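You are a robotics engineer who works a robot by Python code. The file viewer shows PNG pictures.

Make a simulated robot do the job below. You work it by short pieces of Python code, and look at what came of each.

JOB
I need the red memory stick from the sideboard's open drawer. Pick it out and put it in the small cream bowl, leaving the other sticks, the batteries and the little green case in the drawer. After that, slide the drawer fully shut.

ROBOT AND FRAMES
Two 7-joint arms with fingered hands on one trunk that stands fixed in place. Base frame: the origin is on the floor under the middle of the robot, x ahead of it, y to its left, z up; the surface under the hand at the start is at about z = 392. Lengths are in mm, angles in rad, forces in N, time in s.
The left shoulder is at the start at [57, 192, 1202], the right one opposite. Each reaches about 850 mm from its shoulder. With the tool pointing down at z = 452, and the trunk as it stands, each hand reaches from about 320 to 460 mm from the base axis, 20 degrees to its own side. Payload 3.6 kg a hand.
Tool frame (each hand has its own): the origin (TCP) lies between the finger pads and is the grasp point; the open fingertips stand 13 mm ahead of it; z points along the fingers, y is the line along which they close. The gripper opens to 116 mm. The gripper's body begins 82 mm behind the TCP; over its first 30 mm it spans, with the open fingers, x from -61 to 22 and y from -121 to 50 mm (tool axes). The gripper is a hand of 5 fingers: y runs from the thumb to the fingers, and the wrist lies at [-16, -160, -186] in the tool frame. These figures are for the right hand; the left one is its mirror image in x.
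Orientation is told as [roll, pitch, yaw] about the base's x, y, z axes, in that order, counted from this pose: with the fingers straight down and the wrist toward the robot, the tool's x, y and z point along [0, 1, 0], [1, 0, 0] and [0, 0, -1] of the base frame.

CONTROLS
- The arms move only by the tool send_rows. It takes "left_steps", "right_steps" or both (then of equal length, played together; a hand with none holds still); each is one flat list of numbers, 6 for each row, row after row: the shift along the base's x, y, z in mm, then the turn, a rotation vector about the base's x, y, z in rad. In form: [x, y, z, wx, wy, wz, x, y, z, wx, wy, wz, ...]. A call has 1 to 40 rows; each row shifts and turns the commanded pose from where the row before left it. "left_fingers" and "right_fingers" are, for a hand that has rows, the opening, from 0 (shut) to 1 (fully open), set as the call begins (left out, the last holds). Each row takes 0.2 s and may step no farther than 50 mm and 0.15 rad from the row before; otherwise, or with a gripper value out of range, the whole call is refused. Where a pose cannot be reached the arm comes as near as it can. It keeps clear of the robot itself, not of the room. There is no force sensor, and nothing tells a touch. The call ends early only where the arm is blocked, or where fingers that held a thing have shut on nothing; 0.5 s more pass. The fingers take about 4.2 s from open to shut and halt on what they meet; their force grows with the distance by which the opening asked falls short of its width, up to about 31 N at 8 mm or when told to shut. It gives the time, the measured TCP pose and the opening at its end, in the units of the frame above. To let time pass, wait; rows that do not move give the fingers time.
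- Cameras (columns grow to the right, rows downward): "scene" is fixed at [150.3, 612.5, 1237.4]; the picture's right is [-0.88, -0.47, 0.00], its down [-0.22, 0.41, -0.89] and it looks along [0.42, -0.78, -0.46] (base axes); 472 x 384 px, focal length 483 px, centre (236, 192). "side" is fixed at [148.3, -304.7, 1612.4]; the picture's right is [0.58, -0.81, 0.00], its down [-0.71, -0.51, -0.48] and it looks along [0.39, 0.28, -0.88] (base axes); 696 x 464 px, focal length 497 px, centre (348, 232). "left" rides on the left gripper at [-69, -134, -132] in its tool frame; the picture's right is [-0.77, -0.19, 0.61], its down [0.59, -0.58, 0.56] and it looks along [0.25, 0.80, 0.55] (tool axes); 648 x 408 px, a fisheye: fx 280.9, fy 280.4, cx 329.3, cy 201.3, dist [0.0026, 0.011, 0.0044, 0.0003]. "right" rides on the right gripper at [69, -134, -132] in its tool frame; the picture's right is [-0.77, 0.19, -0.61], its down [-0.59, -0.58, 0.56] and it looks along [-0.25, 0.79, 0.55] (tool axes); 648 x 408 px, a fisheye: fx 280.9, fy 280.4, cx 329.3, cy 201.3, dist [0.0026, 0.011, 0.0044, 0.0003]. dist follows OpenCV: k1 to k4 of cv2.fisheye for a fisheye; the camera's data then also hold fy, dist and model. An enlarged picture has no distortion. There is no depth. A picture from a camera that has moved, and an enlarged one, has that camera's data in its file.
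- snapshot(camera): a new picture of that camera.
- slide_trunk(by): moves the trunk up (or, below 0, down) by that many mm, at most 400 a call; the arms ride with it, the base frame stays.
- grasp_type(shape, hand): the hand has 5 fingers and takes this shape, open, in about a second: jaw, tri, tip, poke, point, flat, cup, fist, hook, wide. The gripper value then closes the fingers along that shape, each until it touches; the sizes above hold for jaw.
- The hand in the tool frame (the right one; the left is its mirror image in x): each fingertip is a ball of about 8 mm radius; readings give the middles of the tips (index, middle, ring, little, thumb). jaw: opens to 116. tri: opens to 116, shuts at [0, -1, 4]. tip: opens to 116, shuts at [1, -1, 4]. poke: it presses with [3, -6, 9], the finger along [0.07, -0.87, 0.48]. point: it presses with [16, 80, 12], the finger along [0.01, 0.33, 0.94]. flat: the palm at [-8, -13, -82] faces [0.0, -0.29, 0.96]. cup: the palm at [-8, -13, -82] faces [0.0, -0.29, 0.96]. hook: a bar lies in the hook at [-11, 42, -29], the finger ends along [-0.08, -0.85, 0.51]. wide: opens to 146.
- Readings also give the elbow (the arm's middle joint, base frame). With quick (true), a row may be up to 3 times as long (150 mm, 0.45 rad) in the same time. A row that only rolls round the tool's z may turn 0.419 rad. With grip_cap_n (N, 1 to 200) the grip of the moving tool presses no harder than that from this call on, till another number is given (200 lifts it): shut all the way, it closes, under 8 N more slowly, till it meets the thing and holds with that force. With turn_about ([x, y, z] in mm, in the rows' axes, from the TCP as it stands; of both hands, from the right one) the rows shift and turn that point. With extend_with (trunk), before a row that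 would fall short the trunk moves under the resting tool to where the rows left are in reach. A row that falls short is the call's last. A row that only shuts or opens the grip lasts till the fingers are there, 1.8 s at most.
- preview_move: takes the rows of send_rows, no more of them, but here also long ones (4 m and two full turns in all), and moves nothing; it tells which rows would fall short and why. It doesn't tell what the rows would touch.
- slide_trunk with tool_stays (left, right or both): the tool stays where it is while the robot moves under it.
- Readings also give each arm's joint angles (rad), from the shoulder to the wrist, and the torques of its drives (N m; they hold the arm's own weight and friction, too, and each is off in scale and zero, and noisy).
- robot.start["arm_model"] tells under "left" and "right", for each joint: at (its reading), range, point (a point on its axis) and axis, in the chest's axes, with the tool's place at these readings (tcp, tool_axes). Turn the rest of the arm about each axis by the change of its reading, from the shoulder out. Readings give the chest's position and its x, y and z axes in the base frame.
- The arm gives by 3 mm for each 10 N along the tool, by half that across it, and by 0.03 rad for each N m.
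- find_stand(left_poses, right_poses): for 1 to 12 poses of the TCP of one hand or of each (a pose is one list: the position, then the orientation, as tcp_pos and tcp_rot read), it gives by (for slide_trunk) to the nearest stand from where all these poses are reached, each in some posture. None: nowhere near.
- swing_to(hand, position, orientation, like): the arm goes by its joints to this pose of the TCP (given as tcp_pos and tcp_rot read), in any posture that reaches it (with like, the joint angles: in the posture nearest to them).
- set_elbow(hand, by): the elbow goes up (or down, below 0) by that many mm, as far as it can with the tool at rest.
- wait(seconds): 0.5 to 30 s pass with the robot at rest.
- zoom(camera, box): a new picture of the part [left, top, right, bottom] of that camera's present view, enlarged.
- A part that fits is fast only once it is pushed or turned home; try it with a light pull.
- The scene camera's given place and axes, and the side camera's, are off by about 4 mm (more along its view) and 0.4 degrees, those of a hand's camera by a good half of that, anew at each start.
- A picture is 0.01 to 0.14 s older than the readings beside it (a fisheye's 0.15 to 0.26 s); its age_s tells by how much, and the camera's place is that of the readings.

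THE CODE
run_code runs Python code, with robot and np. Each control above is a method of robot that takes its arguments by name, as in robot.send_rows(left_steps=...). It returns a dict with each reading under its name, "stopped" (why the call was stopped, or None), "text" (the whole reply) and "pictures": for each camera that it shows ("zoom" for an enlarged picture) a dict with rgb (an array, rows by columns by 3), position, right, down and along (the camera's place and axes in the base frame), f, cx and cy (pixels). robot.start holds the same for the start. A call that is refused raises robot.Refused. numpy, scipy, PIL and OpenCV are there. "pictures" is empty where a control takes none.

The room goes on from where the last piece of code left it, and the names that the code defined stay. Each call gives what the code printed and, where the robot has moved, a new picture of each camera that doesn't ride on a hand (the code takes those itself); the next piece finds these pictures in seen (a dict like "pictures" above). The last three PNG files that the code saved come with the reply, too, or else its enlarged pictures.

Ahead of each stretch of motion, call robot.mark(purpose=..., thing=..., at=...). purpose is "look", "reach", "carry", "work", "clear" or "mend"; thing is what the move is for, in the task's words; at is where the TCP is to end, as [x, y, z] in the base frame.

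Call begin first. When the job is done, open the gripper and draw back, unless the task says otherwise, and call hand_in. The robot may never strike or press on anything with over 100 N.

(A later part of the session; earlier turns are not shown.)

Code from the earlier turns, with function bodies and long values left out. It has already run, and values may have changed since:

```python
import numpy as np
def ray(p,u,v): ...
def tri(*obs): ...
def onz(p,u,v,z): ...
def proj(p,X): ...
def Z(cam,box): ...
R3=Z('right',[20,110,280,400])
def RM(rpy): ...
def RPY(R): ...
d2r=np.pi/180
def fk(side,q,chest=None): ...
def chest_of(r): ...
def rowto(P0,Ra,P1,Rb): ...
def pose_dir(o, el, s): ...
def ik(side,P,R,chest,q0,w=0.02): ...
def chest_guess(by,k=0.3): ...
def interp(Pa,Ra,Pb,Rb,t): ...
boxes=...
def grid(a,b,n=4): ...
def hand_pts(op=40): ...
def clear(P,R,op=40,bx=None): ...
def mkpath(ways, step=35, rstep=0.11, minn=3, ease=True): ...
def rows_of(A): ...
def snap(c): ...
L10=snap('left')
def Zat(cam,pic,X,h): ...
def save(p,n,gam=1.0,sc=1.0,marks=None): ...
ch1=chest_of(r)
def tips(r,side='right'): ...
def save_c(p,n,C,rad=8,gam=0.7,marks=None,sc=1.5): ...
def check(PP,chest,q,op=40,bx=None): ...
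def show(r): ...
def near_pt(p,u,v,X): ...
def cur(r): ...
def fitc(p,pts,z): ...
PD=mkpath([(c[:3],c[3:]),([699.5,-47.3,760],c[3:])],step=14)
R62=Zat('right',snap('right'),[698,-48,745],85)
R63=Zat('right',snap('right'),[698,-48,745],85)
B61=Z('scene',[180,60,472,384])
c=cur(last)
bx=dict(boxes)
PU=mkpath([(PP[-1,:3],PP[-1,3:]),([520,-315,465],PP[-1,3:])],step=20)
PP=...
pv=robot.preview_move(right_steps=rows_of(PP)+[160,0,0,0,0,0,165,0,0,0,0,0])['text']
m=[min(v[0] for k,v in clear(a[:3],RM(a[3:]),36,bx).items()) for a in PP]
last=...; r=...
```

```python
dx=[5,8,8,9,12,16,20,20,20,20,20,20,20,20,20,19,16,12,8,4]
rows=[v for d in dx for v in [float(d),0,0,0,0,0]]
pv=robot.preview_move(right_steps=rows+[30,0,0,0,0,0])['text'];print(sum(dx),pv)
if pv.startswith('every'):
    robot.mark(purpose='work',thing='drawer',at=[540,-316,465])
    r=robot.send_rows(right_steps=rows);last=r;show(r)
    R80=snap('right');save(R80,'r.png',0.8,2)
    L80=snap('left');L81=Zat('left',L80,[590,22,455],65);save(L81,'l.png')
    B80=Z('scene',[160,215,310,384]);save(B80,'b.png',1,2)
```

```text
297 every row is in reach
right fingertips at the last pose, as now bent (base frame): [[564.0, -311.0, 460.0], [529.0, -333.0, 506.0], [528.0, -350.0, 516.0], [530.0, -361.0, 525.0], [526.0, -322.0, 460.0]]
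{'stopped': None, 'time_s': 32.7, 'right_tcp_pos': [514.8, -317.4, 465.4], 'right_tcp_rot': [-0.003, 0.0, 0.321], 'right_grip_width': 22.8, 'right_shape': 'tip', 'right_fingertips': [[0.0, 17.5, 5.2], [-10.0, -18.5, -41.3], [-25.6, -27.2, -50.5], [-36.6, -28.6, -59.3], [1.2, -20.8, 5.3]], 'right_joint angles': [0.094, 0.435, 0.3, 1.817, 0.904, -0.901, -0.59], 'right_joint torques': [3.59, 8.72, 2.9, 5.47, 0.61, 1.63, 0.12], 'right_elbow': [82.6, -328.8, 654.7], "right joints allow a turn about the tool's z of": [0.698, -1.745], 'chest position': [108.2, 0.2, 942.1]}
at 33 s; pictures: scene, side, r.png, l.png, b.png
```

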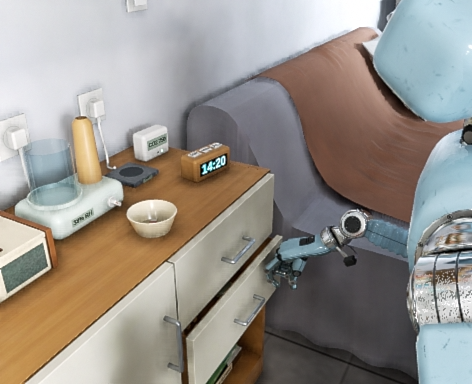

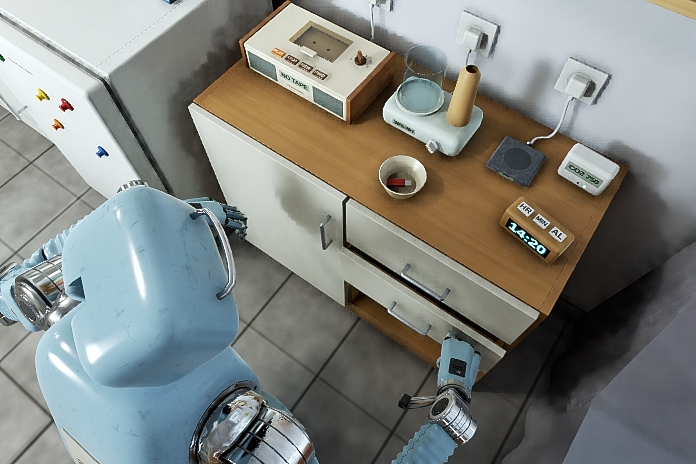

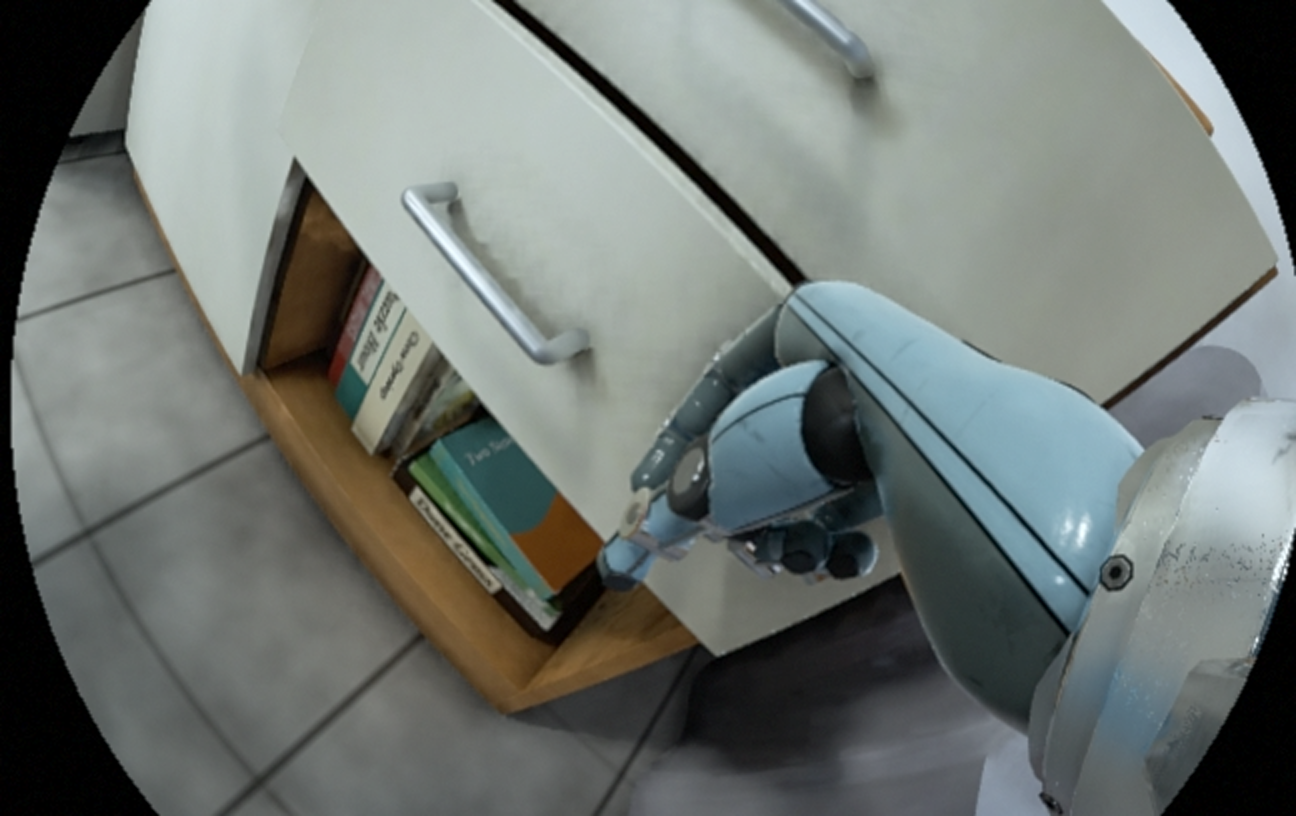

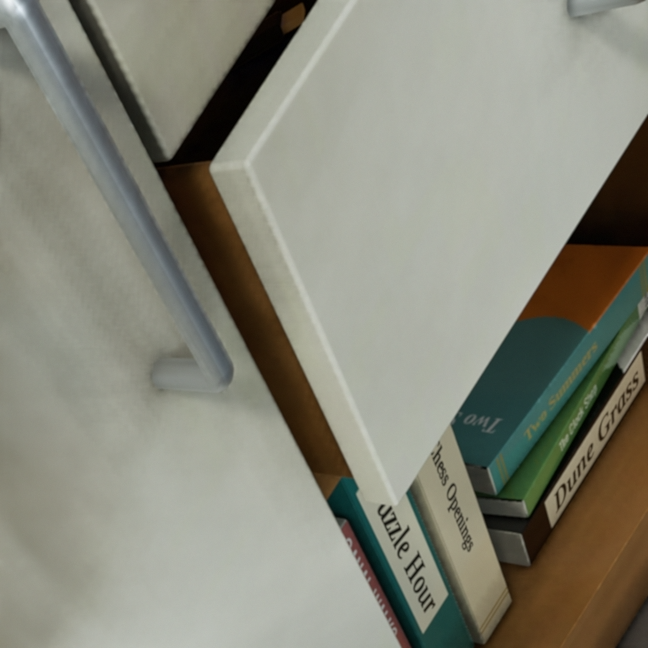

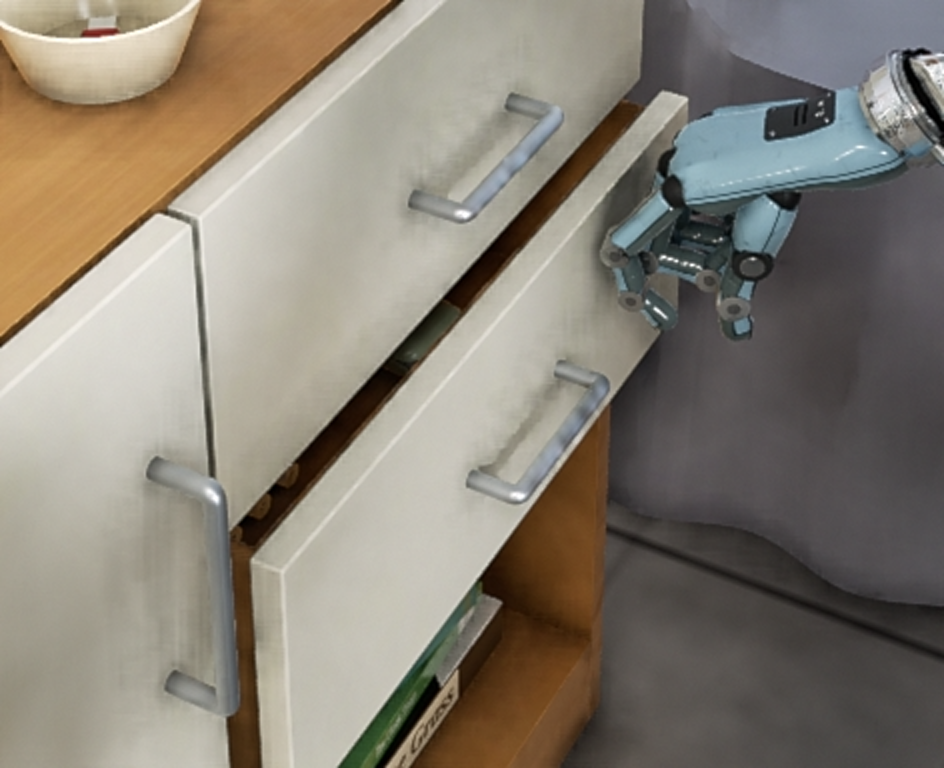

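```python
def ony(p,u,v,y):
    o,d=ray(p,u,v);return (o+d*(y-o[1])/d[1]).round(1)
print('L upper',ony(L81,168,159,22),'lower front',ony(L81,247,165,22),'lower back',ony(L81,210,167,22),'low bottom',ony(L81,396,505,22))
print('B upper',ony(B80,229/2,531/2,22),'lower front',ony(B80,281/2,569/2,22),'back',ony(B80,251/2,560/2,22))
print('B right: upper',ony(B80,640/2,78/2,-416),'lower',ony(B80,688/2,97/2,-416))
print('handles',ony(B80,466/2,213/2,-148),ony(B80,518/2,494/2,-148))
A80=Z('side',[470,300,550,375]);save(A80,'a.png')
```

```text
L upper [598.  22. 544.] lower front [566.1  22.  538.8] lower back [581.6  22.  539.6] low bottom [565.9  22.  383.5]
B upper [592.1  22.  543.6] lower front [565.4  22.  533.6] back [581.2  22.  531.6]
B right: upper [ 593.1 -416.   535.4] lower [ 561.8 -416.   531.5]
handles [ 565.6 -148.   615.7] [ 535.9 -148.   451.6]
at 33 s; pictures: a.png
```

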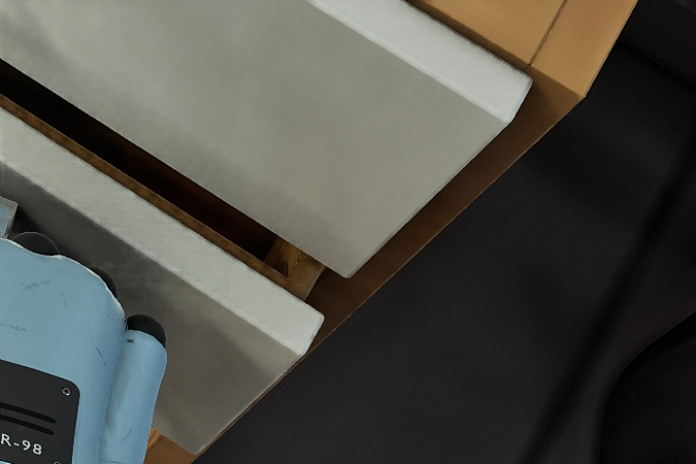

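```python
robot.mark(purpose='work',thing='drawer',at=[548,-317,465])
r=robot.send_rows(right_steps=[v for d in [5,9,8,6,3.5,2] for v in [float(d),0,0,0,0,0]]);last=r;show(r)
L82=Zat('left',L80,[590,22,455],65);save(L82,'l.png')
B82=Z('scene',[160,215,310,384]);save(B82,'b.png',1,2)
A82=Z('side',[470,300,550,375]);save(A82,'a.png')
```

```text
{'stopped': None, 'time_s': 34.2, 'right_tcp_pos': [545.7, -317.1, 464.9], 'right_tcp_rot': [-0.006, -0.002, 0.322], 'right_grip_width': 23.1, 'right_shape': 'tip', 'right_fingertips': [[-0.1, 19.3, 5.4], [-10.7, -20.4, -41.9], [-25.6, -27.2, -50.5], [-36.6, -28.6, -59.3], [0.8, -22.6, 4.7]], 'right_joint angles': [0.192, 0.44, 0.295, 1.735, 0.883, -0.918, -0.592], 'right_joint torques': [7.29, 9.95, 3.47, 5.72, 0.71, 2.45, 0.22], 'right_elbow': [116.3, -329.9, 653.3], "right joints allow a turn about the tool's z of": [0.873, -1.396], 'chest position': [107.7, 0.1, 940.8]}
at 34 s; pictures: scene, side, l.png, b.png, a.png
```

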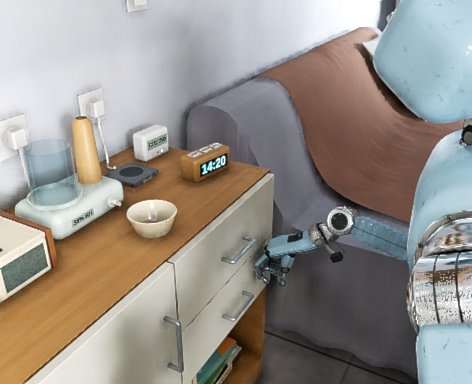

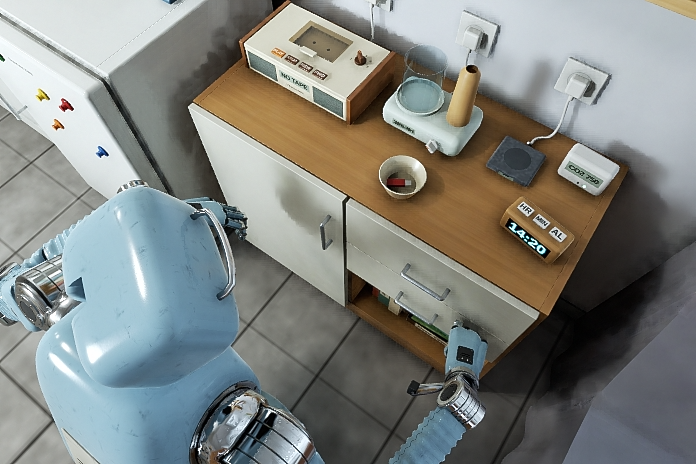

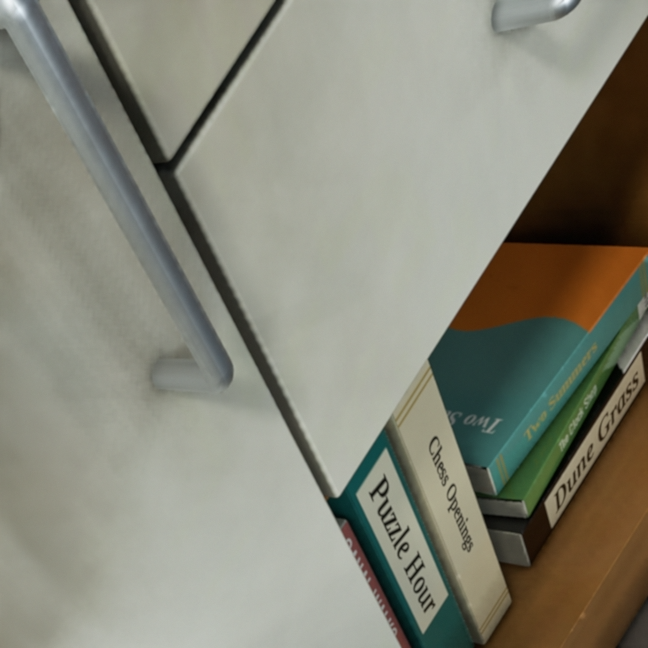

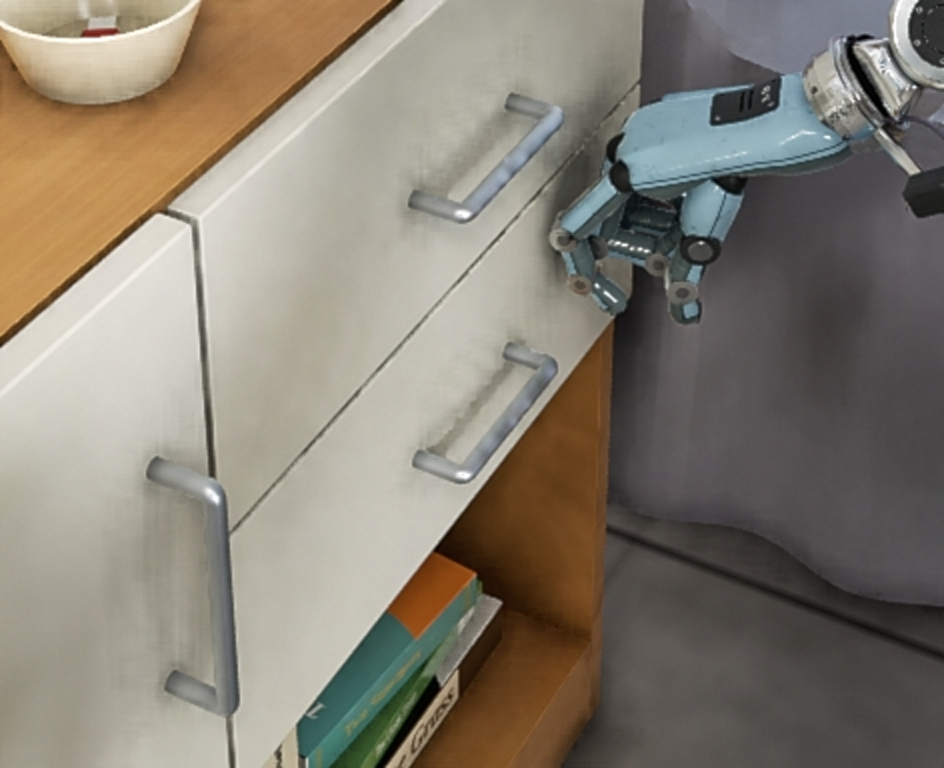

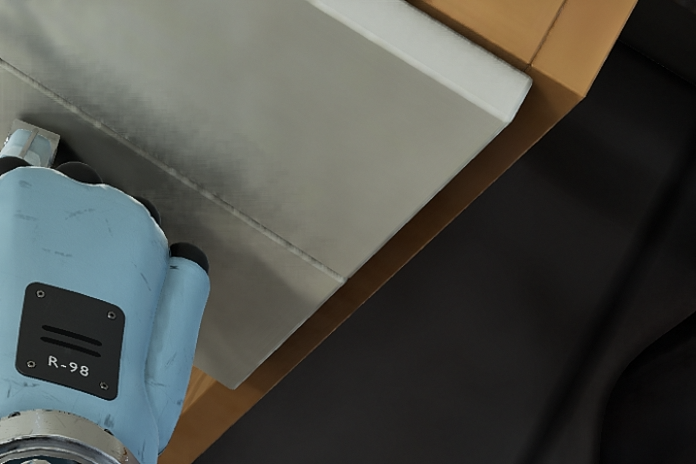

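```python
c=cur(last)
robot.mark(purpose='clear',thing='drawer',at=[410,-320,500])
PB=mkpath([(c[:3],c[3:]),([408,-320,500],c[3:])],step=28)
r=robot.send_rows(right_steps=rows_of(PB),right_fingers=1.0);last=r;show(r)
```

```text
{'stopped': None, 'time_s': 36.2, 'right_tcp_pos': [412.3, -319.2, 501.6], 'right_tcp_rot': [-0.005, 0.002, 0.318], 'right_grip_width': 114.3, 'right_shape': 'tip', 'right_fingertips': [[0.1, 65.9, 4.1], [-9.5, -20.1, -40.7], [-25.6, -27.2, -50.5], [-36.6, -28.6, -59.3], [-0.9, -64.6, 3.5]], 'right_joint angles': [-0.222, 0.396, 0.394, 2.122, 1.002, -0.922, -0.609], 'right_joint torques': [-1.28, 8.04, 3.33, 4.61, 0.6, 0.79, 0.13], 'right_elbow': [-20.8, -328.3, 687.3], "right joints allow a turn about the tool's z of": [0.524, -4.887], 'chest position': [108.8, 0.4, 940.5]}
at 36 s; pictures: scene, side
```

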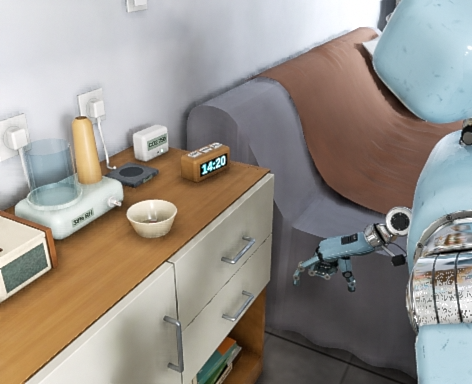

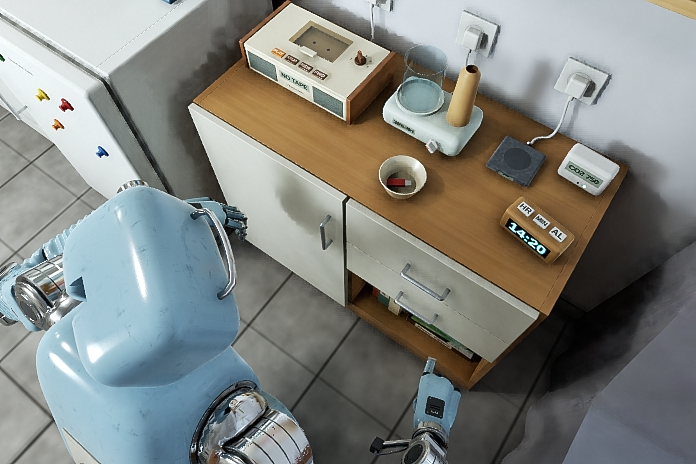

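```python
A90=Z('side',[470,300,550,375]);save(A90,'a.png')
A91=Z('side',[370,145,435,210]);save(A91,'a2.png')
L90=Zat('left',L80,[590,22,455],65);save(L90,'l.png')
print(robot.snapshot(camera='scene')['text'])
```

```text
taken
at 36 s; pictures: a.png, a2.png, l.png
```

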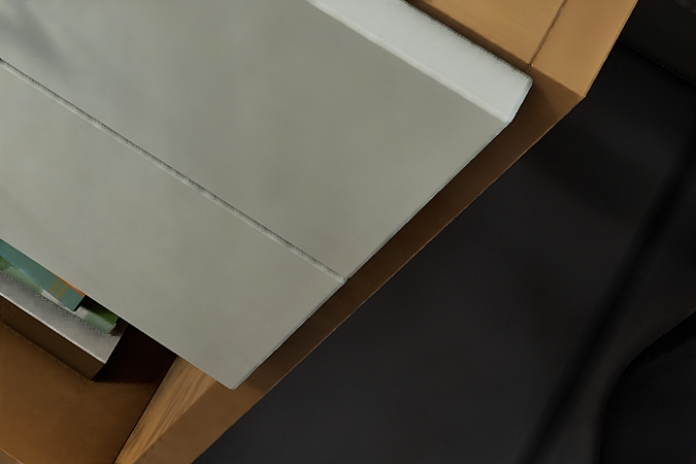

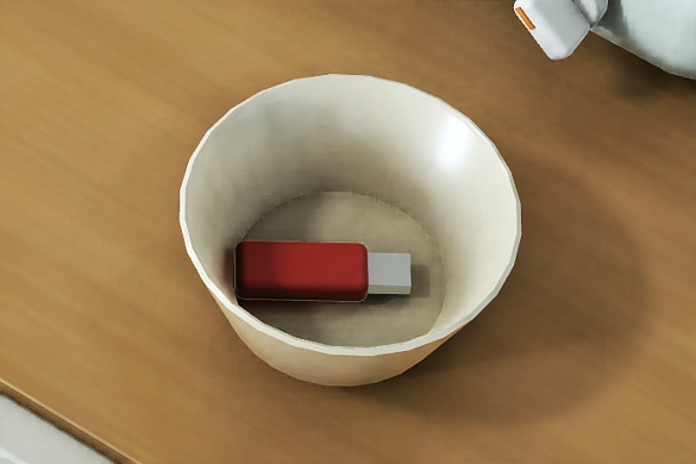

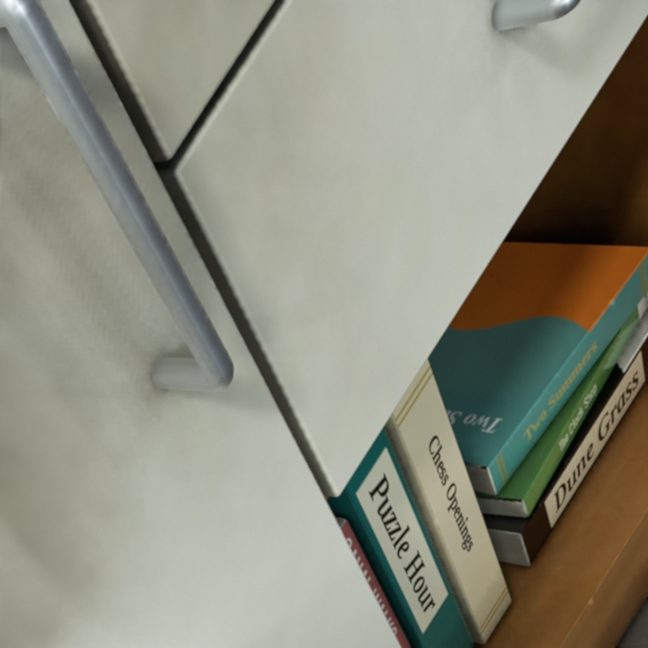

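Request:
hand_in()

```text
Handed in.
```

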